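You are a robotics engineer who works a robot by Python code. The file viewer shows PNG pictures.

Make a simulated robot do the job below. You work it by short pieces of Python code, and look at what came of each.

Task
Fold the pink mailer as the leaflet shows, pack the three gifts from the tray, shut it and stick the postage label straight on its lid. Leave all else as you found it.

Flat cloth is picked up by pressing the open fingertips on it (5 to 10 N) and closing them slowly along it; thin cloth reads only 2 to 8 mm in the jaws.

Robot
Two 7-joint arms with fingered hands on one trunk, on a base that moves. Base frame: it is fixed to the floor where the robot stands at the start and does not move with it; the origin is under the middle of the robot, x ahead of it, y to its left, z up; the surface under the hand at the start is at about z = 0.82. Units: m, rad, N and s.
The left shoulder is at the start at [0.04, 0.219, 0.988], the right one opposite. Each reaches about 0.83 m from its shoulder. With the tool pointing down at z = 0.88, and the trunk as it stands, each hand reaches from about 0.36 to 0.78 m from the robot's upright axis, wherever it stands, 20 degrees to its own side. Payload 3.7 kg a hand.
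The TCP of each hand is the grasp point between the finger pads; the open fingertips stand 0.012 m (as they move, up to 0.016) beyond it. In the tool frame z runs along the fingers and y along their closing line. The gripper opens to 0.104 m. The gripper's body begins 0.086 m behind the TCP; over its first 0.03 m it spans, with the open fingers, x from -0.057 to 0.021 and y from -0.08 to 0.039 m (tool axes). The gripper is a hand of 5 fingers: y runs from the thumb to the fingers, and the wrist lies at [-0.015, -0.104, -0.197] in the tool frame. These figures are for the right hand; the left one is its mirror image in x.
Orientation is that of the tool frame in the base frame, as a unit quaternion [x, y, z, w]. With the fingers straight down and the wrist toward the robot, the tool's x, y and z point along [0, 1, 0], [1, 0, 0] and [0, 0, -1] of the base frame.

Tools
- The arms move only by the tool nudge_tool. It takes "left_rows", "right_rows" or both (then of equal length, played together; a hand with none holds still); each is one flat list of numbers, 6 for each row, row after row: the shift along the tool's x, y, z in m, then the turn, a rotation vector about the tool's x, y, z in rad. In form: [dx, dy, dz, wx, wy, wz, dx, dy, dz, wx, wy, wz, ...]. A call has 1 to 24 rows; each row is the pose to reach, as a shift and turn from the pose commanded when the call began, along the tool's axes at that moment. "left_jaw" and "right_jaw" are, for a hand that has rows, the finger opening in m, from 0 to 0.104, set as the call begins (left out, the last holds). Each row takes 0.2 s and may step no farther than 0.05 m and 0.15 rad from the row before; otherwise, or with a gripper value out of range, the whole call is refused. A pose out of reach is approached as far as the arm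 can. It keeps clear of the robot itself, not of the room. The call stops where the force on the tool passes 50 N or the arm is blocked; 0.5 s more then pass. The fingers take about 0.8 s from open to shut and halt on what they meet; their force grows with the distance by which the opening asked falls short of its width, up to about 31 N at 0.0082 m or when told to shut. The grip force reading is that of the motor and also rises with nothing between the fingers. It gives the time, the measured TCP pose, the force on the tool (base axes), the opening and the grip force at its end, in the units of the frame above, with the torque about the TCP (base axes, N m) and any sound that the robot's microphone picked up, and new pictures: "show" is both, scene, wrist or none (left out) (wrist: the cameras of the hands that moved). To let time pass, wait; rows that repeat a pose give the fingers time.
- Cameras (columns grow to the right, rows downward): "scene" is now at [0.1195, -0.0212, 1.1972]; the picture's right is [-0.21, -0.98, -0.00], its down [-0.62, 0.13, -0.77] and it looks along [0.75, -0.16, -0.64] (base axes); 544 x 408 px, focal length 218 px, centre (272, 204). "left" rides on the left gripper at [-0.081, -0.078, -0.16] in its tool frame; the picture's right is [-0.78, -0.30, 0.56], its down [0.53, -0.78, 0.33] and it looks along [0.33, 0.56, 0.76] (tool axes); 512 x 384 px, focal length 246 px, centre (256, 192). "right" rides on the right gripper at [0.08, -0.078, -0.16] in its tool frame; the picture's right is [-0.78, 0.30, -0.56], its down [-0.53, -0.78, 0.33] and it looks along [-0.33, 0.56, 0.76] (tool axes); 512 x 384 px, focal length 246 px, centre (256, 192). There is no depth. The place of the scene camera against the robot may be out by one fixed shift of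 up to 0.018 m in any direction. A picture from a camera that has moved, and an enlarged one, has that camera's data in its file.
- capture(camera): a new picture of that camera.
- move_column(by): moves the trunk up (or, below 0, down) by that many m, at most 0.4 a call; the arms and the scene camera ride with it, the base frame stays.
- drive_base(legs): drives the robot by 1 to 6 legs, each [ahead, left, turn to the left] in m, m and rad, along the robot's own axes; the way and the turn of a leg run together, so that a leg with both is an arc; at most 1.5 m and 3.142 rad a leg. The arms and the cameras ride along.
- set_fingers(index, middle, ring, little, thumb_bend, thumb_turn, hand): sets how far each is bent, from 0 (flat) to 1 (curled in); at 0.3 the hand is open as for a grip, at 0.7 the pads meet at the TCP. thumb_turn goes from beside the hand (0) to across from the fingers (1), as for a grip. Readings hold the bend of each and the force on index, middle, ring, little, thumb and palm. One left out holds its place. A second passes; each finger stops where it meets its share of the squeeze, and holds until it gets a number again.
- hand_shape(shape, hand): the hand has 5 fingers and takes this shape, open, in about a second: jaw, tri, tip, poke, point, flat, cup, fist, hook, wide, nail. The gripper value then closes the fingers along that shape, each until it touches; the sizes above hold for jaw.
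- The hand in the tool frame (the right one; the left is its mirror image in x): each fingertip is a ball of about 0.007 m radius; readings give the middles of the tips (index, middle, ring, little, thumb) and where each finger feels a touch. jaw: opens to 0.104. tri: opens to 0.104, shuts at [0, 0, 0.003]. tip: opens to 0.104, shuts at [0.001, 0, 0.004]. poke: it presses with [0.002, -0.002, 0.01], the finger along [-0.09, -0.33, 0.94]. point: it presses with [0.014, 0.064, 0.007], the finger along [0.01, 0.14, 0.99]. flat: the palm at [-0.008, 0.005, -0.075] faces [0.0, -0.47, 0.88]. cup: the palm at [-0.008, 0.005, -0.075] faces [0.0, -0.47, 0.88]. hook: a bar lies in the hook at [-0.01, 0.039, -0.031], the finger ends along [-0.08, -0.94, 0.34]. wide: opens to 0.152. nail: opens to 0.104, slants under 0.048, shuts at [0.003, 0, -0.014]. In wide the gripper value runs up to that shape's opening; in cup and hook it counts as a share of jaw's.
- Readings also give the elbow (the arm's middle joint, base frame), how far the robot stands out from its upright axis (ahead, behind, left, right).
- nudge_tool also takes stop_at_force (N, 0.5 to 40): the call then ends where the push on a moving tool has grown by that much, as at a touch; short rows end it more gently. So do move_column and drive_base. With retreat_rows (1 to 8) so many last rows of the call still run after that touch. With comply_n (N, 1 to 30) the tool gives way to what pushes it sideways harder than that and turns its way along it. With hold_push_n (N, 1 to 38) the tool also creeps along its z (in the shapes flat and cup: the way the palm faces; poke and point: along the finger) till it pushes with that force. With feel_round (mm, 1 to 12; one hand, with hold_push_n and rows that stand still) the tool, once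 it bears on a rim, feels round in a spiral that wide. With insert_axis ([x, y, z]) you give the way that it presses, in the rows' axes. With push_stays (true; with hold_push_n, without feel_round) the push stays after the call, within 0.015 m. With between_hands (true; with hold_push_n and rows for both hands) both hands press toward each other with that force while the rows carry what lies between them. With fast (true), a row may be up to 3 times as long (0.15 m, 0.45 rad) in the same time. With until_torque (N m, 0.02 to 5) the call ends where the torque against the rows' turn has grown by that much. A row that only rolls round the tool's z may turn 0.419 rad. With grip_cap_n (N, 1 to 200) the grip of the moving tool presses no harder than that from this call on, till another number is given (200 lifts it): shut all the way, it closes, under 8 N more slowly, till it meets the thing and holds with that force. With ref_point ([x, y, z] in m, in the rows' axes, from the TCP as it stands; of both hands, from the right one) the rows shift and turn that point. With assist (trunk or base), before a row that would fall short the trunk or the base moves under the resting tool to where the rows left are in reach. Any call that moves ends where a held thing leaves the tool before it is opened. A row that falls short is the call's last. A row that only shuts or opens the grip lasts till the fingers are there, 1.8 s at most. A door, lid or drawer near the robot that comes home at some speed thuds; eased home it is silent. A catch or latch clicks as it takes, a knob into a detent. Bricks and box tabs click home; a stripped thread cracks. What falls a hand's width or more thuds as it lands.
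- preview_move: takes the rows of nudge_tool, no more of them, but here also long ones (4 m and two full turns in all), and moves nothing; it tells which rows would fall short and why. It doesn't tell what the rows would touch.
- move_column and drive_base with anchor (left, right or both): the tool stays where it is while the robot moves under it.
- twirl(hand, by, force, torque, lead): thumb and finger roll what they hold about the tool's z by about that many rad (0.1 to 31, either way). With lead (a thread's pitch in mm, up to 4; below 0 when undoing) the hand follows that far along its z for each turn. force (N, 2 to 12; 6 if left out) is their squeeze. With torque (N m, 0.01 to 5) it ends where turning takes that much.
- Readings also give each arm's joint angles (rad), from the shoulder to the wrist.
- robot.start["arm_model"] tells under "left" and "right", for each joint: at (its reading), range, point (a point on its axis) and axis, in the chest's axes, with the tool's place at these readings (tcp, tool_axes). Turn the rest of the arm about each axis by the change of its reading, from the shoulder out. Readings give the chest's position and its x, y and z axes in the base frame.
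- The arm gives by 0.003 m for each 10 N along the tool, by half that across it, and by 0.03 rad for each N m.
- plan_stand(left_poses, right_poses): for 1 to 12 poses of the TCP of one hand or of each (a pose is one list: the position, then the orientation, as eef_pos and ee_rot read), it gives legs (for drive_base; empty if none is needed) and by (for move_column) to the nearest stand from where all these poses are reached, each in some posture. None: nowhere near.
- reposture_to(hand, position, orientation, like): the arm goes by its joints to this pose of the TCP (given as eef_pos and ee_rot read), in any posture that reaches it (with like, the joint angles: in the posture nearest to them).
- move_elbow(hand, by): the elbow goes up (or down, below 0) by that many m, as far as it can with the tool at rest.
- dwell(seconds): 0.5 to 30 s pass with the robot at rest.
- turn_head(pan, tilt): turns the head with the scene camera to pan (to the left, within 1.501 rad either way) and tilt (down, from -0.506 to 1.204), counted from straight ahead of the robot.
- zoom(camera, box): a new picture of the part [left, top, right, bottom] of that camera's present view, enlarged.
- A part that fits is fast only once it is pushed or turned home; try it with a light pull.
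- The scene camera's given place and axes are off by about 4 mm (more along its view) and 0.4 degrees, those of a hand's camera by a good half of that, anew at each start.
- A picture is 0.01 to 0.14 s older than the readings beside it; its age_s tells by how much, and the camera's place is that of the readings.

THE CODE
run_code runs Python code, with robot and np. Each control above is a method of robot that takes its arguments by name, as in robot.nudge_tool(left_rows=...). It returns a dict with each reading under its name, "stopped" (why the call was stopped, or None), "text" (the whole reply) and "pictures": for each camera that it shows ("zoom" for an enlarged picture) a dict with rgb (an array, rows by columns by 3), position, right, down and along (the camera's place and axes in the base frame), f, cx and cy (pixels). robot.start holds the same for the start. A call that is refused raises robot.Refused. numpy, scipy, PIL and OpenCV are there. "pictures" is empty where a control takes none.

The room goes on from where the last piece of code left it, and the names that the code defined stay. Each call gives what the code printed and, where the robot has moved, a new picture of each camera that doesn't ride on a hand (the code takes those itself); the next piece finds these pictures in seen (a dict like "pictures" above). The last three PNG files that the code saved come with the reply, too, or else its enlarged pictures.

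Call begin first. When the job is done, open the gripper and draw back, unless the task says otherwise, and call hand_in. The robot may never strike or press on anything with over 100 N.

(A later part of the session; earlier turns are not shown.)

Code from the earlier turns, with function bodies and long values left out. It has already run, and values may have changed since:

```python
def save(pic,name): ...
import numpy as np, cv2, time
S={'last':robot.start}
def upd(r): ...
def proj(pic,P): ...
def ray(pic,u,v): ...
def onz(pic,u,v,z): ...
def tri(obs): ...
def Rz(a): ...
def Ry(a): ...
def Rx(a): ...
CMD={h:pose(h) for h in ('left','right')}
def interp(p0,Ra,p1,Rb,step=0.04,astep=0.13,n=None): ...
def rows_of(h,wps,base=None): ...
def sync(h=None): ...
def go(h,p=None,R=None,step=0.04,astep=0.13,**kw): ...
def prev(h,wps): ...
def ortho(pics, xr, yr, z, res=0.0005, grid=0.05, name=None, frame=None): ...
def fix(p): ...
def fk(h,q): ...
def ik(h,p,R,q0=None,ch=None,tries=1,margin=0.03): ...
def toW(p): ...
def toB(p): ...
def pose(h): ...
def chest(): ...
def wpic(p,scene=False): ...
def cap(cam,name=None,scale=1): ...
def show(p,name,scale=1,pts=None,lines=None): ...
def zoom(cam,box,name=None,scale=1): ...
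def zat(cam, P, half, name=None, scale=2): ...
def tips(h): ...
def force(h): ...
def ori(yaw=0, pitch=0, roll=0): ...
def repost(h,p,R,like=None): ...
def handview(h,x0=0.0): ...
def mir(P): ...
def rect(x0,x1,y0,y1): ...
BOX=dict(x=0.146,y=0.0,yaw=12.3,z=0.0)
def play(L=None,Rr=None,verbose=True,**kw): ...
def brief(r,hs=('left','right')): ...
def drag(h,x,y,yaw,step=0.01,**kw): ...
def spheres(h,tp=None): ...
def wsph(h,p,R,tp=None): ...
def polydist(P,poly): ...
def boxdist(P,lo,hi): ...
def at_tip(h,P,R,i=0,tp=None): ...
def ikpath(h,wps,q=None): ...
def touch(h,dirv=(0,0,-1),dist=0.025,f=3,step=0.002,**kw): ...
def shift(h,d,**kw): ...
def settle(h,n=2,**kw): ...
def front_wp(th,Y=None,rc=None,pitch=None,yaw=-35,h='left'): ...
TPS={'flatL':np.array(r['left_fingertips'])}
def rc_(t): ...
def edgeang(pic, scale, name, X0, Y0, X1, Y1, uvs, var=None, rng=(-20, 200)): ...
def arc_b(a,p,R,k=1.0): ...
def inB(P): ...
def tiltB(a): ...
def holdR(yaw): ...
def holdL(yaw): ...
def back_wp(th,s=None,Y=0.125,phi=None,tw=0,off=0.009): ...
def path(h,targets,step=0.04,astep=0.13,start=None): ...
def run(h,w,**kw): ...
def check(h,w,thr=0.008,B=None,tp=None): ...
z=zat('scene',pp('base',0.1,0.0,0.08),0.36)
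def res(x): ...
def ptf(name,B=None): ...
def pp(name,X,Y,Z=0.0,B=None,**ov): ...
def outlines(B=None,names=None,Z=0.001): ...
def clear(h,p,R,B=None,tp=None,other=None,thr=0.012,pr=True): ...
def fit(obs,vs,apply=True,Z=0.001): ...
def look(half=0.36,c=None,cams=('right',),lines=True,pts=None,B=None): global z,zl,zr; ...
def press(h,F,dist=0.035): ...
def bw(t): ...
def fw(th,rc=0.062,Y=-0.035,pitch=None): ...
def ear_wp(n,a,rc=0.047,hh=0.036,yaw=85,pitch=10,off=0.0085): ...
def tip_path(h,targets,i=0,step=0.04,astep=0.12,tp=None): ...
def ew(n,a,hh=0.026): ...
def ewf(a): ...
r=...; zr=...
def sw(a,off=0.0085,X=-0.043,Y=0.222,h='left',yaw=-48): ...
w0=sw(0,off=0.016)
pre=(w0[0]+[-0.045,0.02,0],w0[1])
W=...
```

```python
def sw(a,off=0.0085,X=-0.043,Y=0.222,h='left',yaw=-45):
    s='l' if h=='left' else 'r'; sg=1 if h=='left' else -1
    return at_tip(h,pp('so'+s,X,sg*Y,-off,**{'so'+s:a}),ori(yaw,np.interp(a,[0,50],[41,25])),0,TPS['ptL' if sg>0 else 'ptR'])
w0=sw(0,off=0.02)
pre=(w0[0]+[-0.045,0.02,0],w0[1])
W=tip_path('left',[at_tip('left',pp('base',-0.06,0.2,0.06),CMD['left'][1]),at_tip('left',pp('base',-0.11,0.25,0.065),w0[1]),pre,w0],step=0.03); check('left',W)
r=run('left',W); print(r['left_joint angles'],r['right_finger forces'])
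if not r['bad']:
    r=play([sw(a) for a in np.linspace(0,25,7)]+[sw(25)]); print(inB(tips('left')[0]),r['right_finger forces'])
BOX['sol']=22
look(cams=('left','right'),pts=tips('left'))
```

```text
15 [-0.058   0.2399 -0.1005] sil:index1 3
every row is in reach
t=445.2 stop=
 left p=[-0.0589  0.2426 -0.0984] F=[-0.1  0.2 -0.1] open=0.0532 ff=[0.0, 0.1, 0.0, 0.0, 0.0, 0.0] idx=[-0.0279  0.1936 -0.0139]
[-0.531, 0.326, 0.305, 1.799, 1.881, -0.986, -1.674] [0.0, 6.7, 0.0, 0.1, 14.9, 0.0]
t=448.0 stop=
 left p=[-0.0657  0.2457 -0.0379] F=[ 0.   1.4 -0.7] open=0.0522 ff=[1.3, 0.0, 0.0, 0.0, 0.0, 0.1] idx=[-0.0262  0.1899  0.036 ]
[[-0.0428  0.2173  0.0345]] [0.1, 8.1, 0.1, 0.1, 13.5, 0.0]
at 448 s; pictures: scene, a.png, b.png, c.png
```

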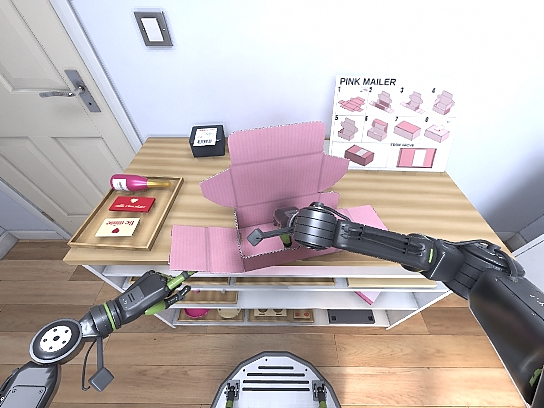

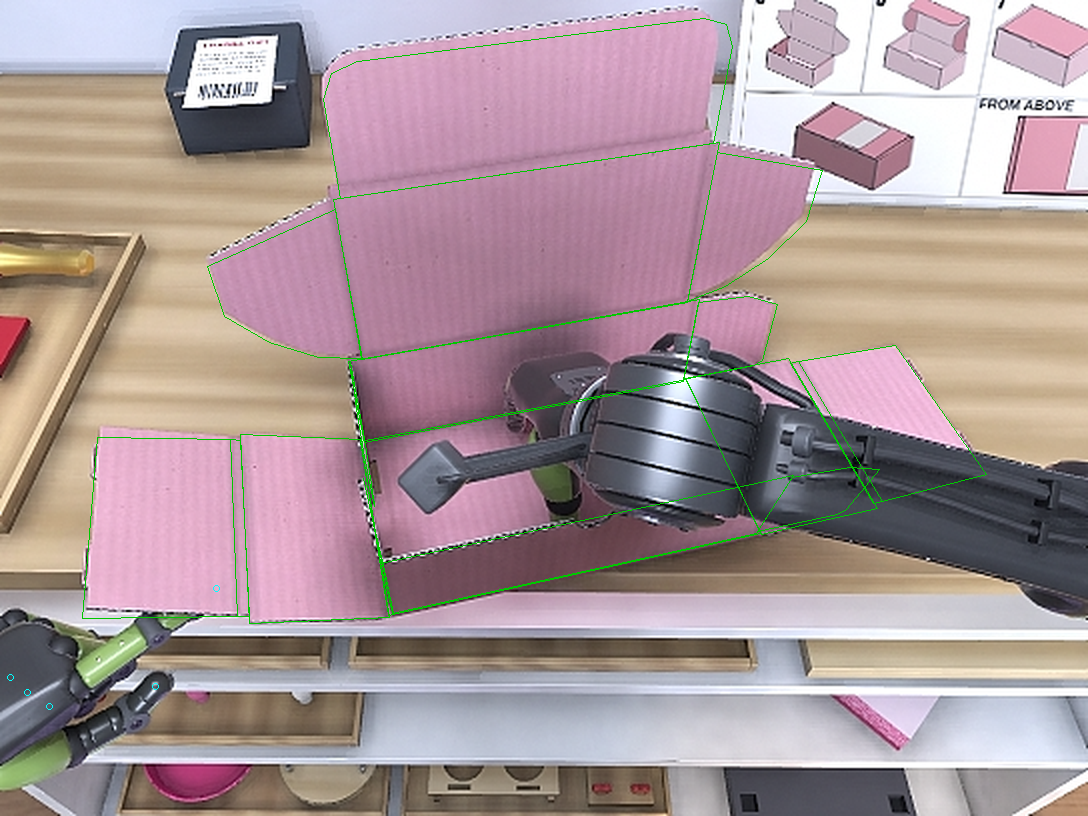

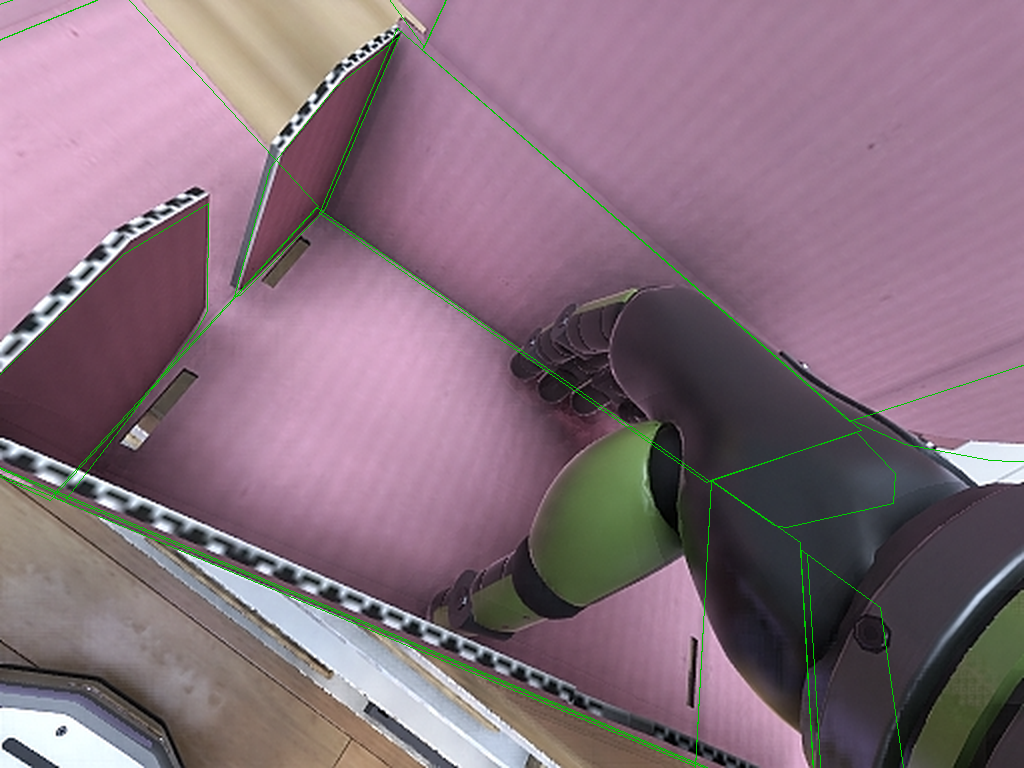

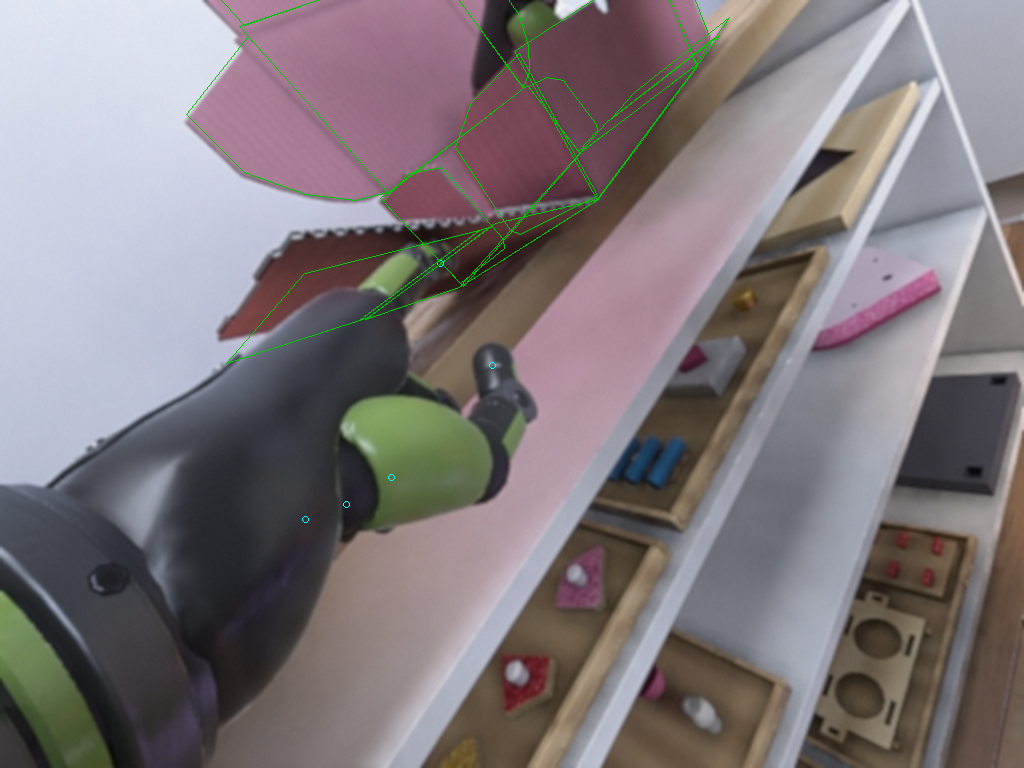

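```python
r=play([sw(a,X=-0.035) for a in np.linspace(25,54,8)[1:]]+[sw(54,X=-0.035)]); print(inB(tips('left')[0]),r['right_finger forces'])
r=play([sw(a,X=-0.035) for a in np.linspace(54,15,6)[1:]])
r=shift('left',[-0.045,0.05,-0.005])
BOX['sol']=27
look(cams=('left','right'),pts=tips('left'))
```

```text
t=451.0 stop=
 left p=[-0.0576  0.2272  0.0108] F=[-0.5  0.4 -0.6] open=0.0515 ff=[1.2, 0.0, 0.0, 0.1, 0.1, 0.0] idx=[-0.0144  0.1607  0.075 ]
[[-0.0383  0.1861  0.0735]] [0.1, 7.8, 0.0, 0.0, 13.0, 0.1]
t=453.1 stop=
 left p=[-0.0561  0.2495 -0.0583] F=[-0.3 -0.2 -0.2] open=0.0507 ff=[0.0, 0.1, 0.0, 0.0, 0.1, 0.1] idx=[-0.0203  0.1958  0.0184]
t=454.3 stop=
 left p=[-0.1021  0.2991 -0.0644] F=[-0.8  0.3 -0.6] open=0.0507 ff=[0.1, 0.0, 0.0, 0.1, 0.1, 0.0] idx=[-0.0664  0.2454  0.0123]
at 454 s; pictures: scene, a.png, b.png, c.png
```

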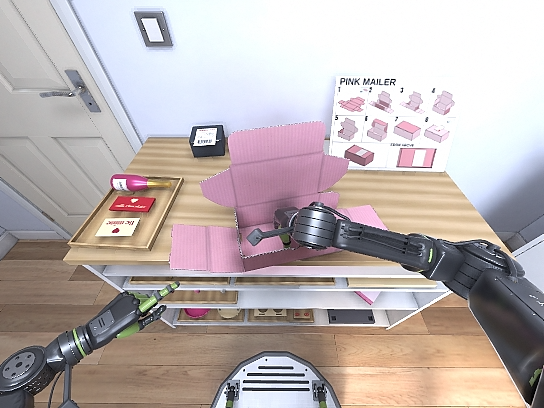

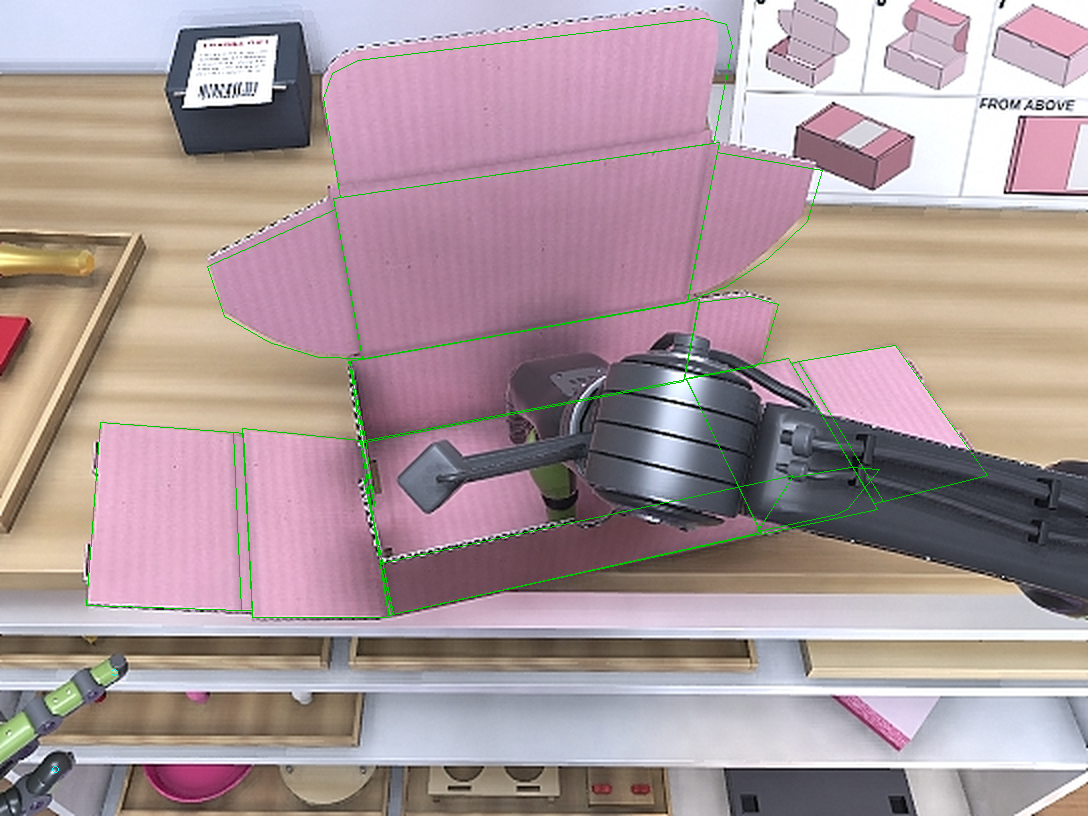

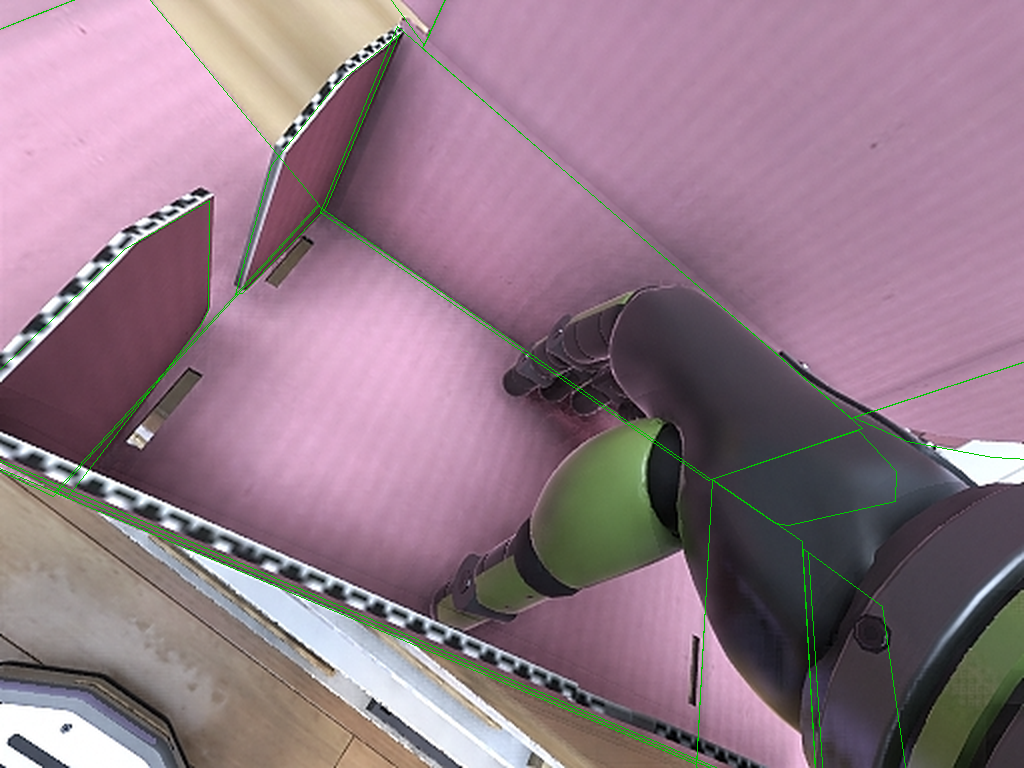

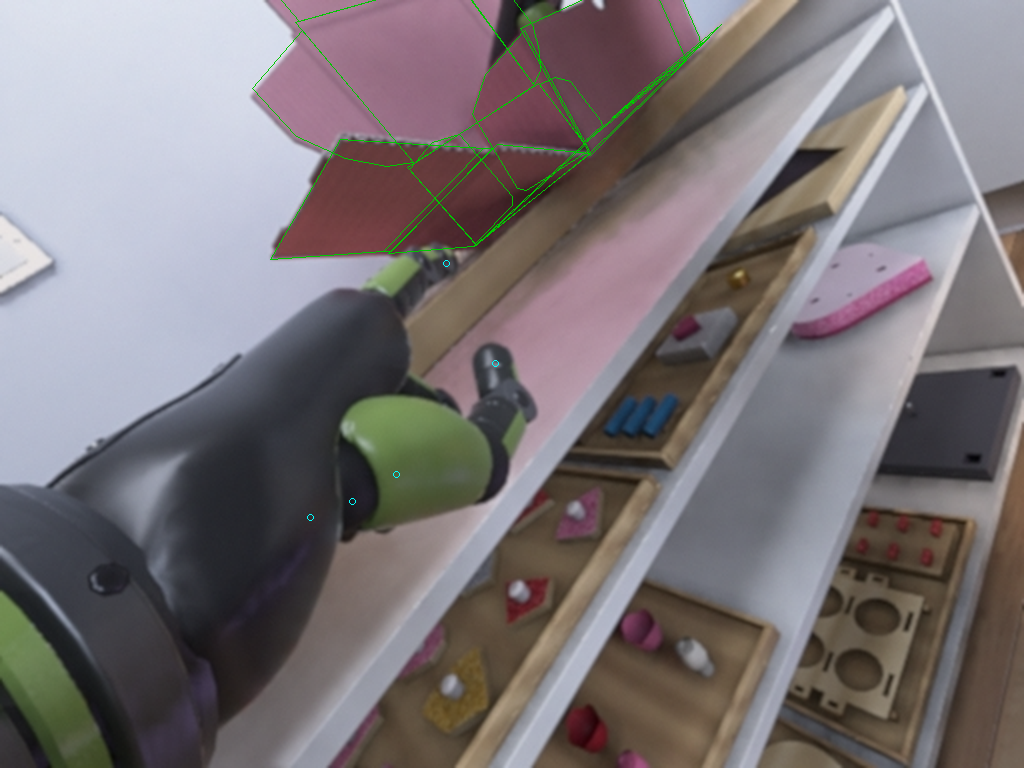

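```python
sync('right'); r=shift('right',[0,0,0.008],step=0.004); sync('right')
r=settle('right',4,right_jaw=0.08)
r=go('right',pp('base',-0.003,-0.085,0.019),holdR(BOX['yaw']),step=0.02); print(inB(tips('right')))
BOX['b']=88
wl=at_tip('left',pp('base',-0.081,0.10,0.014),ori(-28,0))
W=tip_path('left',[at_tip('left',pp('base',-0.12,0.22,0.04),ori(-40,20)),(wl[0]+[-0.02,0,0.01],wl[1]),wl],step=0.03); check('left',W)
ikpath('left',W);
```

```text
t=455.0 stop=
 right p=[ 0.0618 -0.0049  0.0147] F=[-1.9 -0.7  9.8] open=0.0923 ff=[0.1, 1.9, 0.0, 0.0, 7.2, 0.0] idx=[0.1026 0.0116 0.0096]
 ! right err 0.0033 0.006
 >> ['stopped in row 4 (right hand): the held thing left the tool; the commanded pose is now the measured one']
t=456.2 stop=stopped in row 4 (right hand): the held thing left the tool; the comma
 right p=[ 0.065  -0.0041  0.0144] F=[1.2 0.6 1.5] open=0.0854 ff=[0.0, 1.9, 0.0, 0.0, 1.3, 0.0] idx=[0.1106 0.0131 0.0119]
t=458.3 stop=
 right p=[ 0.0846 -0.0936  0.0194] F=[ 1.2  0.2 -0.4] open=0.0787 ff=[0.0, 0.0, 0.0, 0.0, 0.0, 0.0] idx=[ 0.1288 -0.0761  0.0173]
[[ 0.0445 -0.0779  0.0158]
 [ 0.0447 -0.0947  0.0153]
 [ 0.0459 -0.1113  0.0186]
 [ 0.0454 -0.1274  0.0325]
 [-0.0503 -0.0832  0.0129]]
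7 [-0.1135  0.1218 -0.0097] f:indextip 3
left hand would fall short: row 4, 5, 6, 7, 8 (row 4: joint 4 at its end (1 is at the shoulder); short by 0.02 m and 0.07 rad; the last pose is in reach with the trunk moved by 0.05 m; with assist the robot looks for a place from which the rows are in reach)
ik err mm [ 0.  0.  0. 20. 40. 54. 53. 34.] [ 0.43  0.89 -1.12  2.48  0.36 -1.32  0.86]
at 458 s; pictures: scene
```

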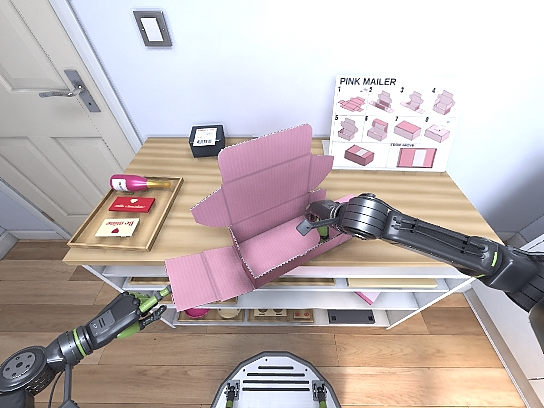

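```python
look(cams=('left','right'),lines=False); print(S['last']['right_finger forces'],S['last']['left_finger forces'])
```

```text
[0.0, 0.0, 0.0, 0.0, 0.0, 0.0] [0.0, 0.0, 0.0, 0.0, 0.0, 0.0]
at 458 s; pictures: a.png, b.png, c.png
```

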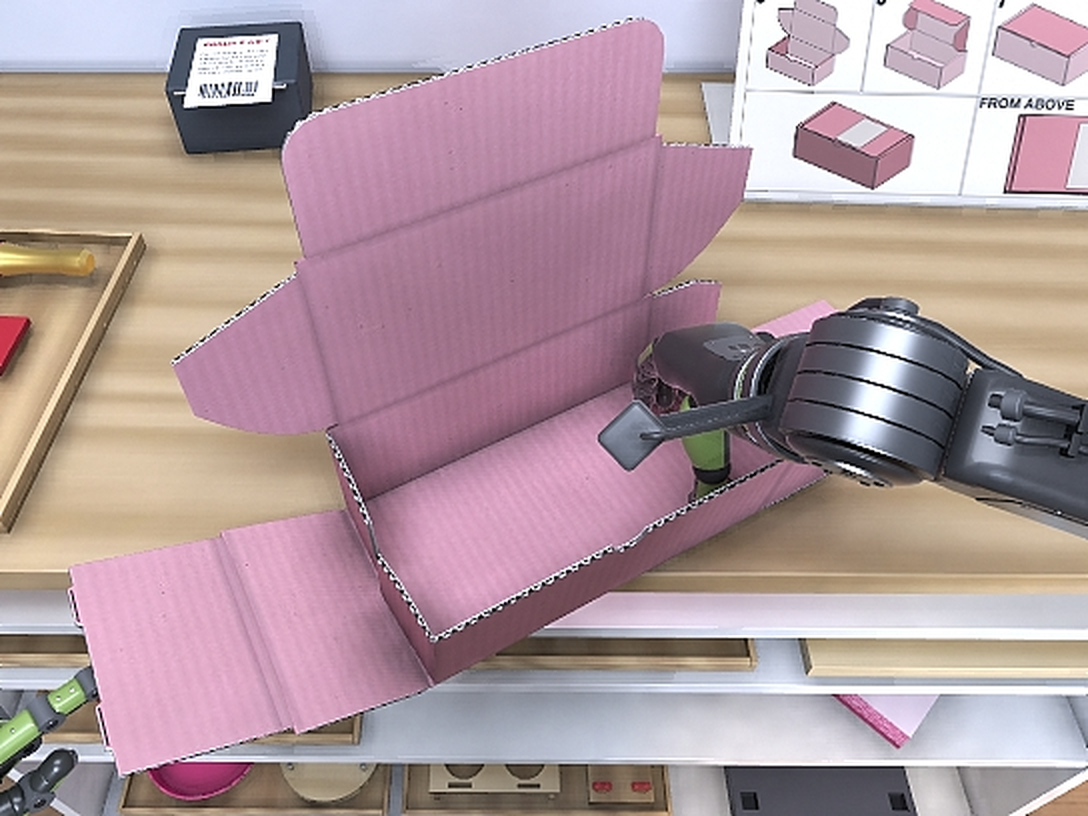

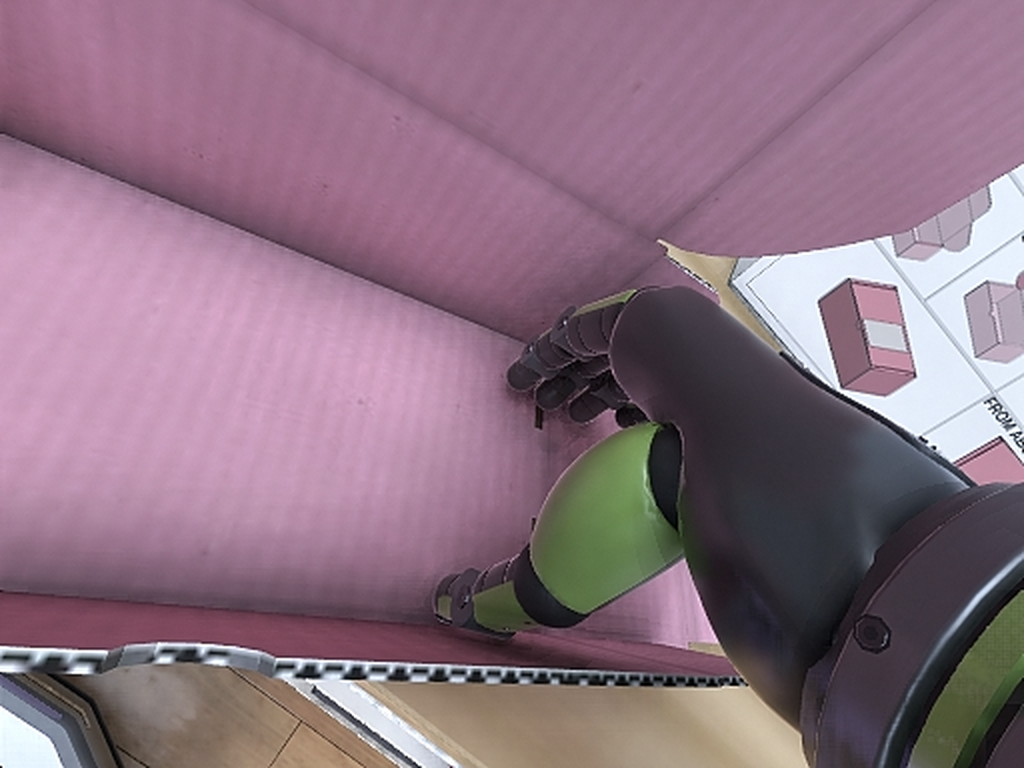

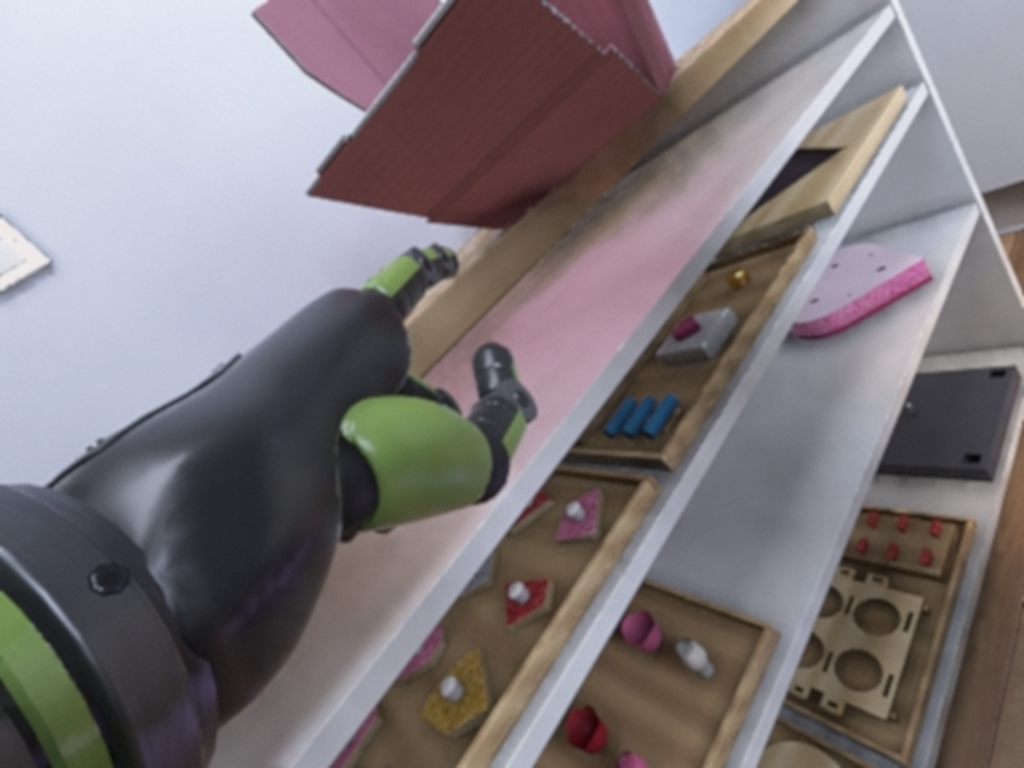

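```python
BOX.update(yaw=32,x=0.055)
fit([(z,2,'sil',-0.0615,0.297,119,774),(z,2,'sil',0.0615,0.297,70,567),(z,2,'sir',0.0615,-0.297,823,300),(z,2,'base',-0.0675,0.1245,434,686),(z,2,'lid',0.281,-0.113,659,136),(z,2,'lid',0.281,0.113,297,262),(z,2,'ebr',0.133,-0.185,720,283),(z,2,'b',0.151,0.122,331,429),(z,2,'f',-0.151,0.122,434,640),(z,2,'dl',0.248,0.188,173,362),
 (zr,2,'b',0.151,-0.122,664,252),(zl,2,'sil',0.0615,0.297,308,192),(zl,2,'base',-0.0675,0.1245,664,94)],['x','y','yaw','b','lid','f','sol'])
show(z,'a.png',2,lines=outlines()); show(zr,'b.png',2,lines=outlines())
print(inB(tips('right')))
```

```text
{'x': 0.0486, 'y': -0.0113, 'yaw': 29.2882, 'b': 84.6174, 'lid': 1.3905, 'f': 83.6087, 'sol': 25.7101} res mm [2.3 0.6 1.  1.3 1.5 0.8 1.8 3.  0.  1.1 2.3 1.1 1.8]
[[ 0.0382 -0.0957  0.0158]
 [ 0.0339 -0.1119  0.0153]
 [ 0.0306 -0.1281  0.0186]
 [ 0.0258 -0.1436  0.0325]
 [-0.0546 -0.0753  0.0129]]
at 458 s; pictures: a.png, b.png
```

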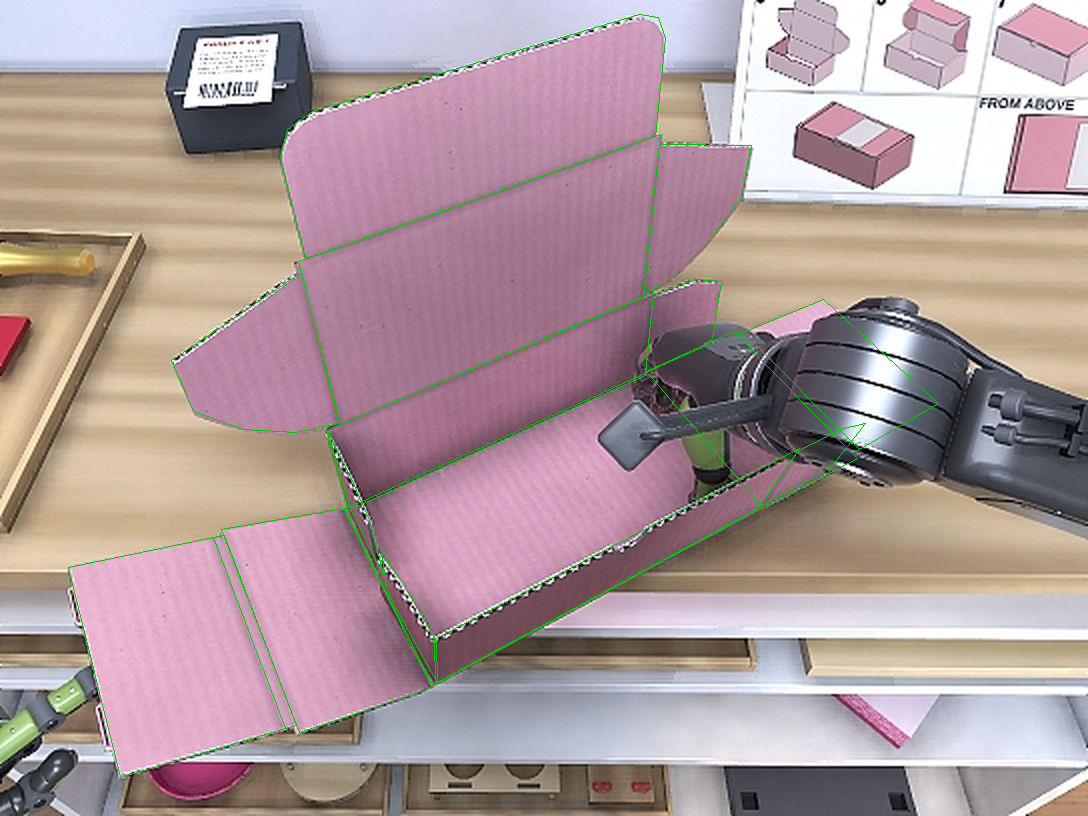

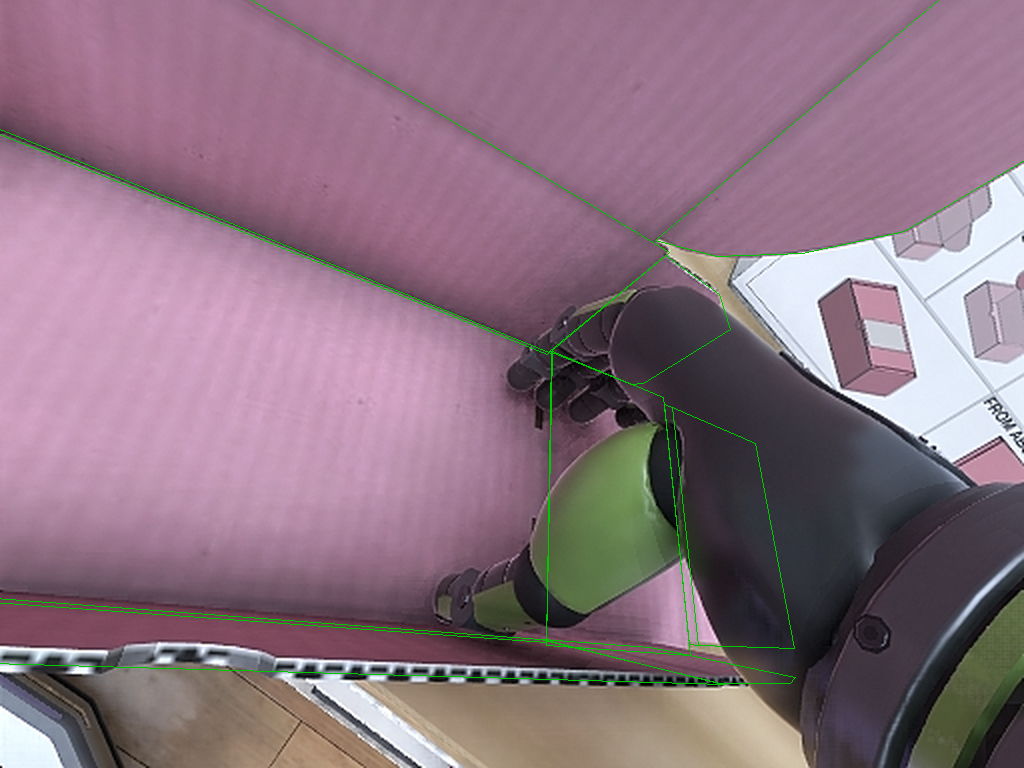

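```python
r=shift('left',[-0.02,0.05,0.0])
r=upd(robot.drive_base(legs=[[-0.07,0,0]],anchor='right')); sync(); brief(r); print(chest()[0])
r=go('left',[-0.10,0.36,0.10],ori(-35,15))
upd(robot.hand_shape(shape='jaw',hand='left')); r=settle('left',5,left_jaw=0.03)
Rl=ori(BOX['yaw']-22,8); Pl=pp('base',-0.072,0.052,0.05)
W=path('left',[([-0.06,0.28,0.17],ori(-15,8)),(Pl+[0,0,0.09],Rl),(Pl,Rl)],step=0.03); check('left',W,thr=0.01); ikpath('left',W)
look(cams=('right',))
```

```text
t=459.8 stop=
 left p=[-0.1209  0.3477 -0.0631] F=[ 0.1 -1.3  0.3] open=0.0507 ff=[0.1, 0.1, 0.0, 0.0, 0.0, 0.0] idx=[-0.0851  0.294   0.0136]
t=462.0 stop=
 left p=[-0.1902  0.3481 -0.0628] F=[-0.2  0.  -0.1] open=0.0507 ff=[0.0, 0.0, 0.0, 0.0, 0.0, 0.0] idx=[-0.1545  0.2946  0.0141]
 right p=[ 0.0854 -0.0907  0.0184] F=[-0.7 -1.4 -0.6] open=0.0787 ff=[0.1, 0.1, 0.0, 0.1, 0.0, 0.1] idx=[ 0.1295 -0.0731  0.0161]
[-0.4384  0.0069  0.3257]
t=463.9 stop=
 left p=[-0.0999  0.3592  0.1015] F=[ 1.  -0.3  0. ] open=0.0507 ff=[0.0, 0.0, 0.0, 0.0, 0.1, 0.1] idx=[-0.0358  0.2998  0.1507]
t=467.0 stop=
 left p=[-0.1002  0.3593  0.1015] F=[ 0.4  0.  -0.4] open=0.0283 ff=[0.0, 0.0, 0.1, 0.1, 0.1, 0.1] idx=[-0.0858  0.3421  0.104 ]
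12 [-0.0406  0.0268  0.1444] other:index1/cam 25
13 [-0.0385 -0.0013  0.1415] other:index1/cam -0
14 [-0.0385 -0.0013  0.119 ] other:palm/cam -6
15 [-0.0385 -0.0013  0.0965] f:thumbtip 8 other:palm/cam -7
16 [-0.0385 -0.0013  0.074 ] f:thumbtip 8 other:palm/cam 3
17 [-0.0385 -0.0013  0.0515] other:palm/cam 19
left hand would fall short: row 6, 7, 8, 9, 11, 12, 13, 14, 15, 16, 17, 18 (row 6: joint 4 at its end (1 is at the shoulder); short by 0.018 m and 0.017 rad; another posture of the arm reaches the last pose; with assist the robot looks for a place from which the rows are in reach)
ik err mm [  0.   0.   0.   0.   3.   9.  10.   9.   3.   0.  16.  38.  61.  84.
  89.  96. 104. 112.] [-1.12  2.54  0.89  2.35  0.71 -0.96  2.14]
at 467 s; pictures: scene, a.png, b.png
```

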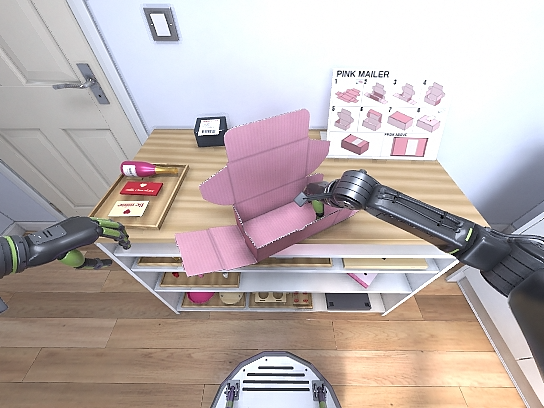

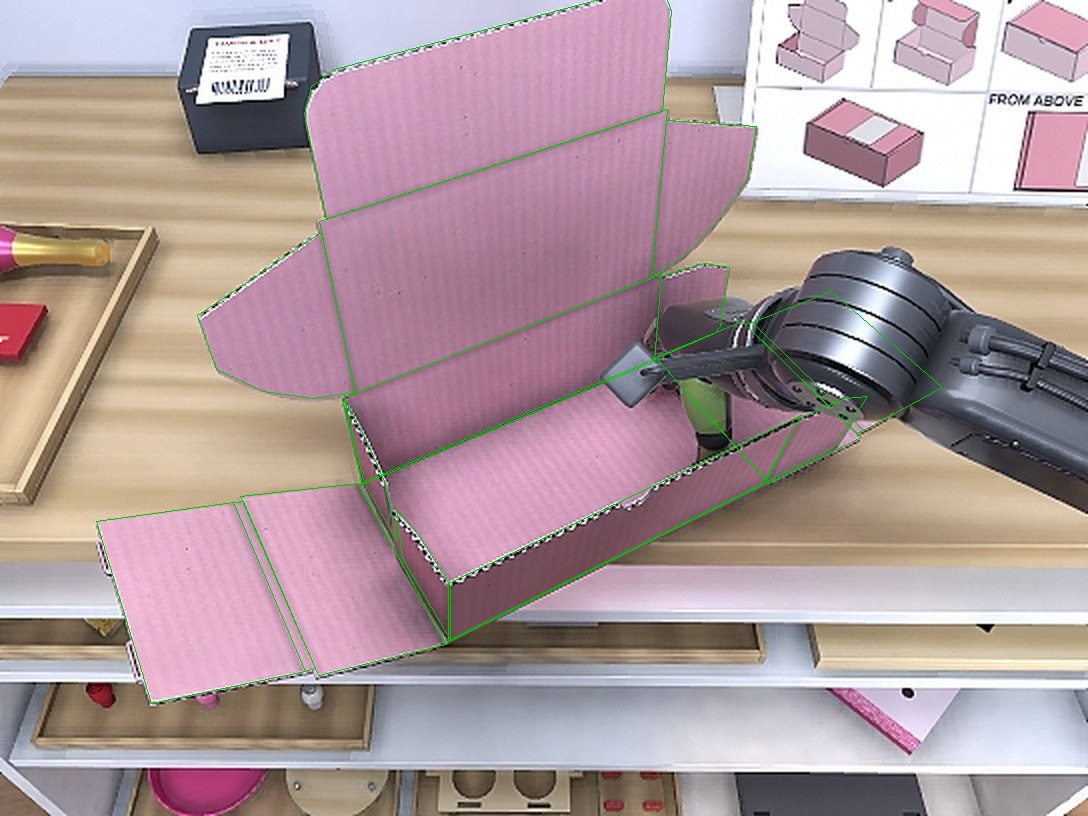

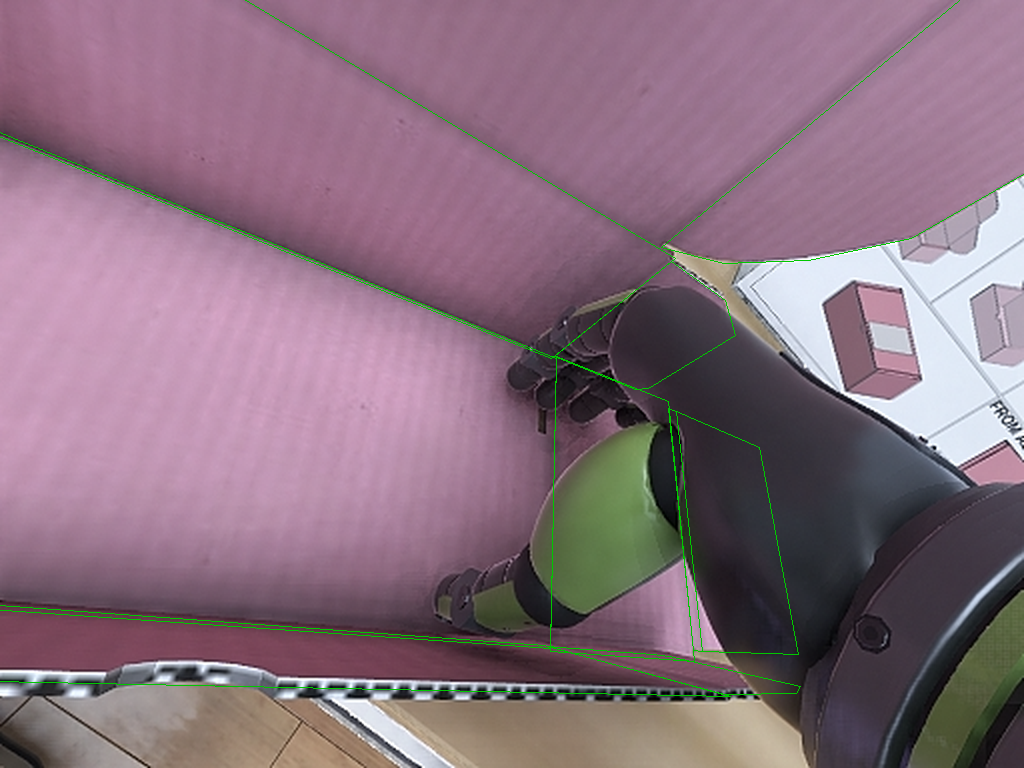

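```python
r=shift('right',[0.004,0.002,0.008])
r=settle('right',4,right_jaw=0.03)
Rp=ori(BOX['yaw']-8,18)
W=path('right',[(pp('base',-0.005,-0.06,0.03),Rp),(pp('base',0.0,0.075,0.03),Rp),(pp('base',0.015,0.085,0.025),Rp)],step=0.02); check('right',W,thr=0.008)
for dx in (0.025,0.035,0.04): clear('right',pp('base',dx,0.085,0.025),Rp)
```

```text
t=468.1 stop=
 right p=[ 0.0891 -0.0892  0.0278] F=[-0.6  0.4 -0.2] open=0.0787 ff=[0.0, 0.0, 0.1, 0.1, 0.1, 0.1] idx=[ 0.1331 -0.0716  0.0255]
t=469.9 stop=
 right p=[ 0.0889 -0.0893  0.0278] F=[ 1.3 -0.3  0.1] open=0.0291 ff=[0.0, 0.0, 0.1, 0.0, 0.0, 0.1] idx=[ 0.1091 -0.077   0.0238]
1 [ 0.0787 -0.0732  0.0298] f:thumb1 5
2 [ 0.0733 -0.0654  0.0315] f:thumb1 0
3 [ 0.0646 -0.0485  0.0315] f:thumb1 1
4 [ 0.0559 -0.0315  0.0315] f:thumb1 2
5 [ 0.0472 -0.0146  0.0315] f:thumb1 2
6 [0.0385 0.0024 0.0315] f:thumb1 3
7 [0.0298 0.0193 0.0315] f:thumb1 4
8 [0.0211 0.0363 0.0315] f:thumb1 4
9 [0.0124 0.0532 0.0315] f:thumb1 5
10 [0.0205 0.0691 0.0265] base:thumbtip 5 table:thumbtip 7
every row is in reach
base:thumbtip 5 b:middle1 9 table:thumbtip 7
base:thumbtip 5 b:middle1 -1 lid:middle1 5 table:thumbtip 7
base:thumbtip 5 b:middle1 -6 lid:middle1 1 table:thumbtip 7
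at 470 s; pictures: scene
```

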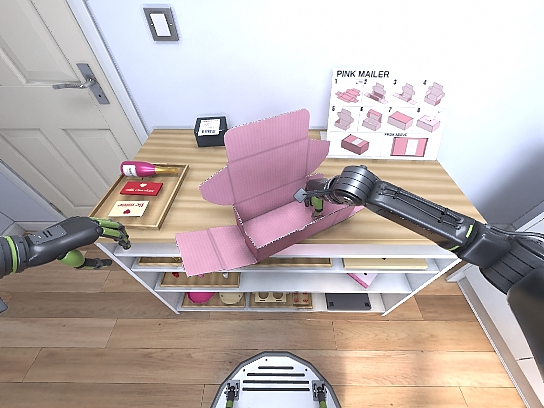

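```python
Rp=ori(BOX['yaw']-8,14)
W=path('right',[(pp('base',0.012,-0.06,0.03),Rp),(pp('base',0.014,0.085,0.028),Rp),(pp('base',0.03,0.088,0.026),Rp)],step=0.02); check('right',W,thr=0.006)
r=run('right',W)
p0=CMD['right'][0]
r=go('right',p0+Rz(BOX['yaw']-8)@np.array([0.055,0,0]),ori(BOX['yaw']-18,14),step=0.005,astep=0.03)
look(cams=('right',),lines=False)
```

```text
10 [0.032  0.0789 0.0275] b:middle1 1
every row is in reach
t=472.6 stop=
 right p=[0.0302 0.0795 0.031 ] F=[-0.6 -0.2  0.3] open=0.0287 ff=[0.0, 0.0, 0.0, 0.0, 0.1, 0.0] idx=[0.049  0.0944 0.0317]
t=475.5 stop=
 right p=[0.0828 0.0981 0.029 ] F=[-0.6 -0.7  0.3] open=0.0287 ff=[0.0, 0.3, 0.0, 0.1, 0.1, 0.0] idx=[0.1039 0.1095 0.0297]
at 475 s; pictures: scene, a.png, b.png
```

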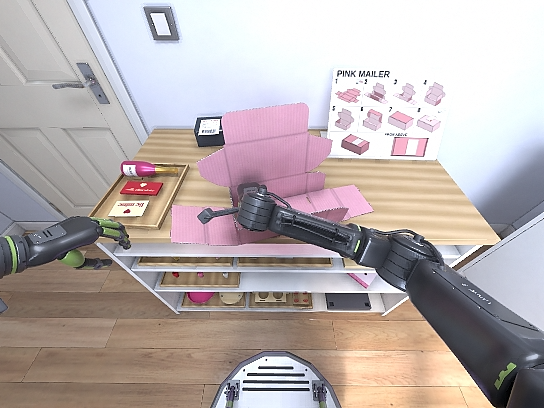

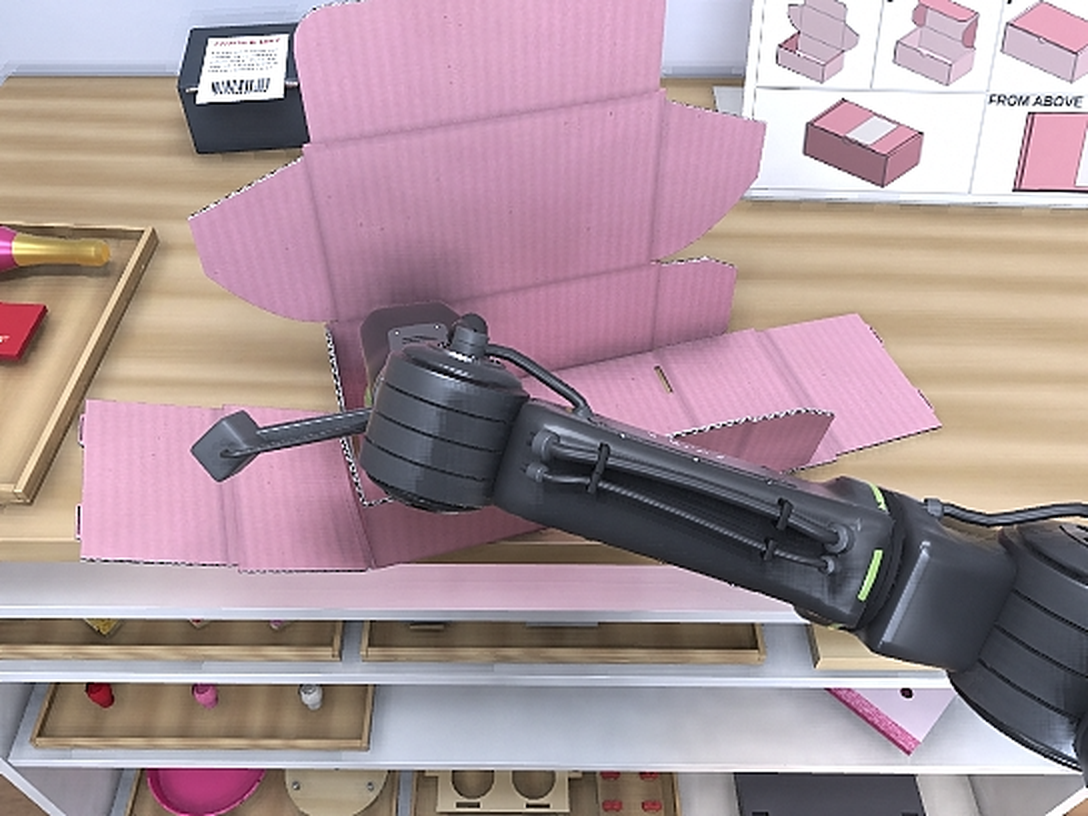

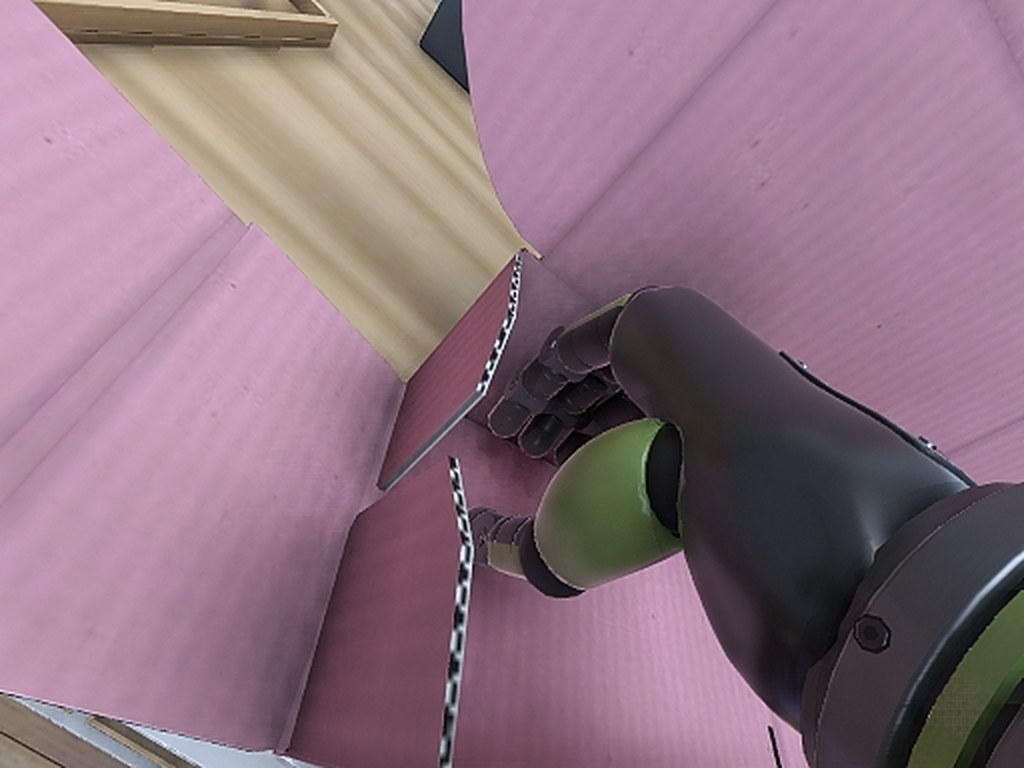

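```python
p0=CMD['right'][0]
r=go('right',p0+Rz(4)@np.array([0.052,0,0]),ori(-2,14),step=0.005,astep=0.03)
r=shift('right',[-0.015,0,0.003],step=0.008)
BOX.update(x=0.1,y=0.0,yaw=2)
look(cams=('right',),lines=False)
```

```text
t=478.1 stop=
 right p=[0.1337 0.1006 0.0288] F=[-0.4  0.7 -1.3] open=0.0287 ff=[0.1, 0.4, 0.0, 0.0, 0.0, 0.0] idx=[0.1569 0.1069 0.0296]
t=478.7 stop=
 right p=[0.1187 0.101  0.0326] F=[ 0.2  0.6 -0.2] open=0.0287 ff=[0.1, 0.0, 0.0, 0.0, 0.0, 0.1] idx=[0.1419 0.1073 0.0334]
at 479 s; pictures: scene, a.png, b.png
```

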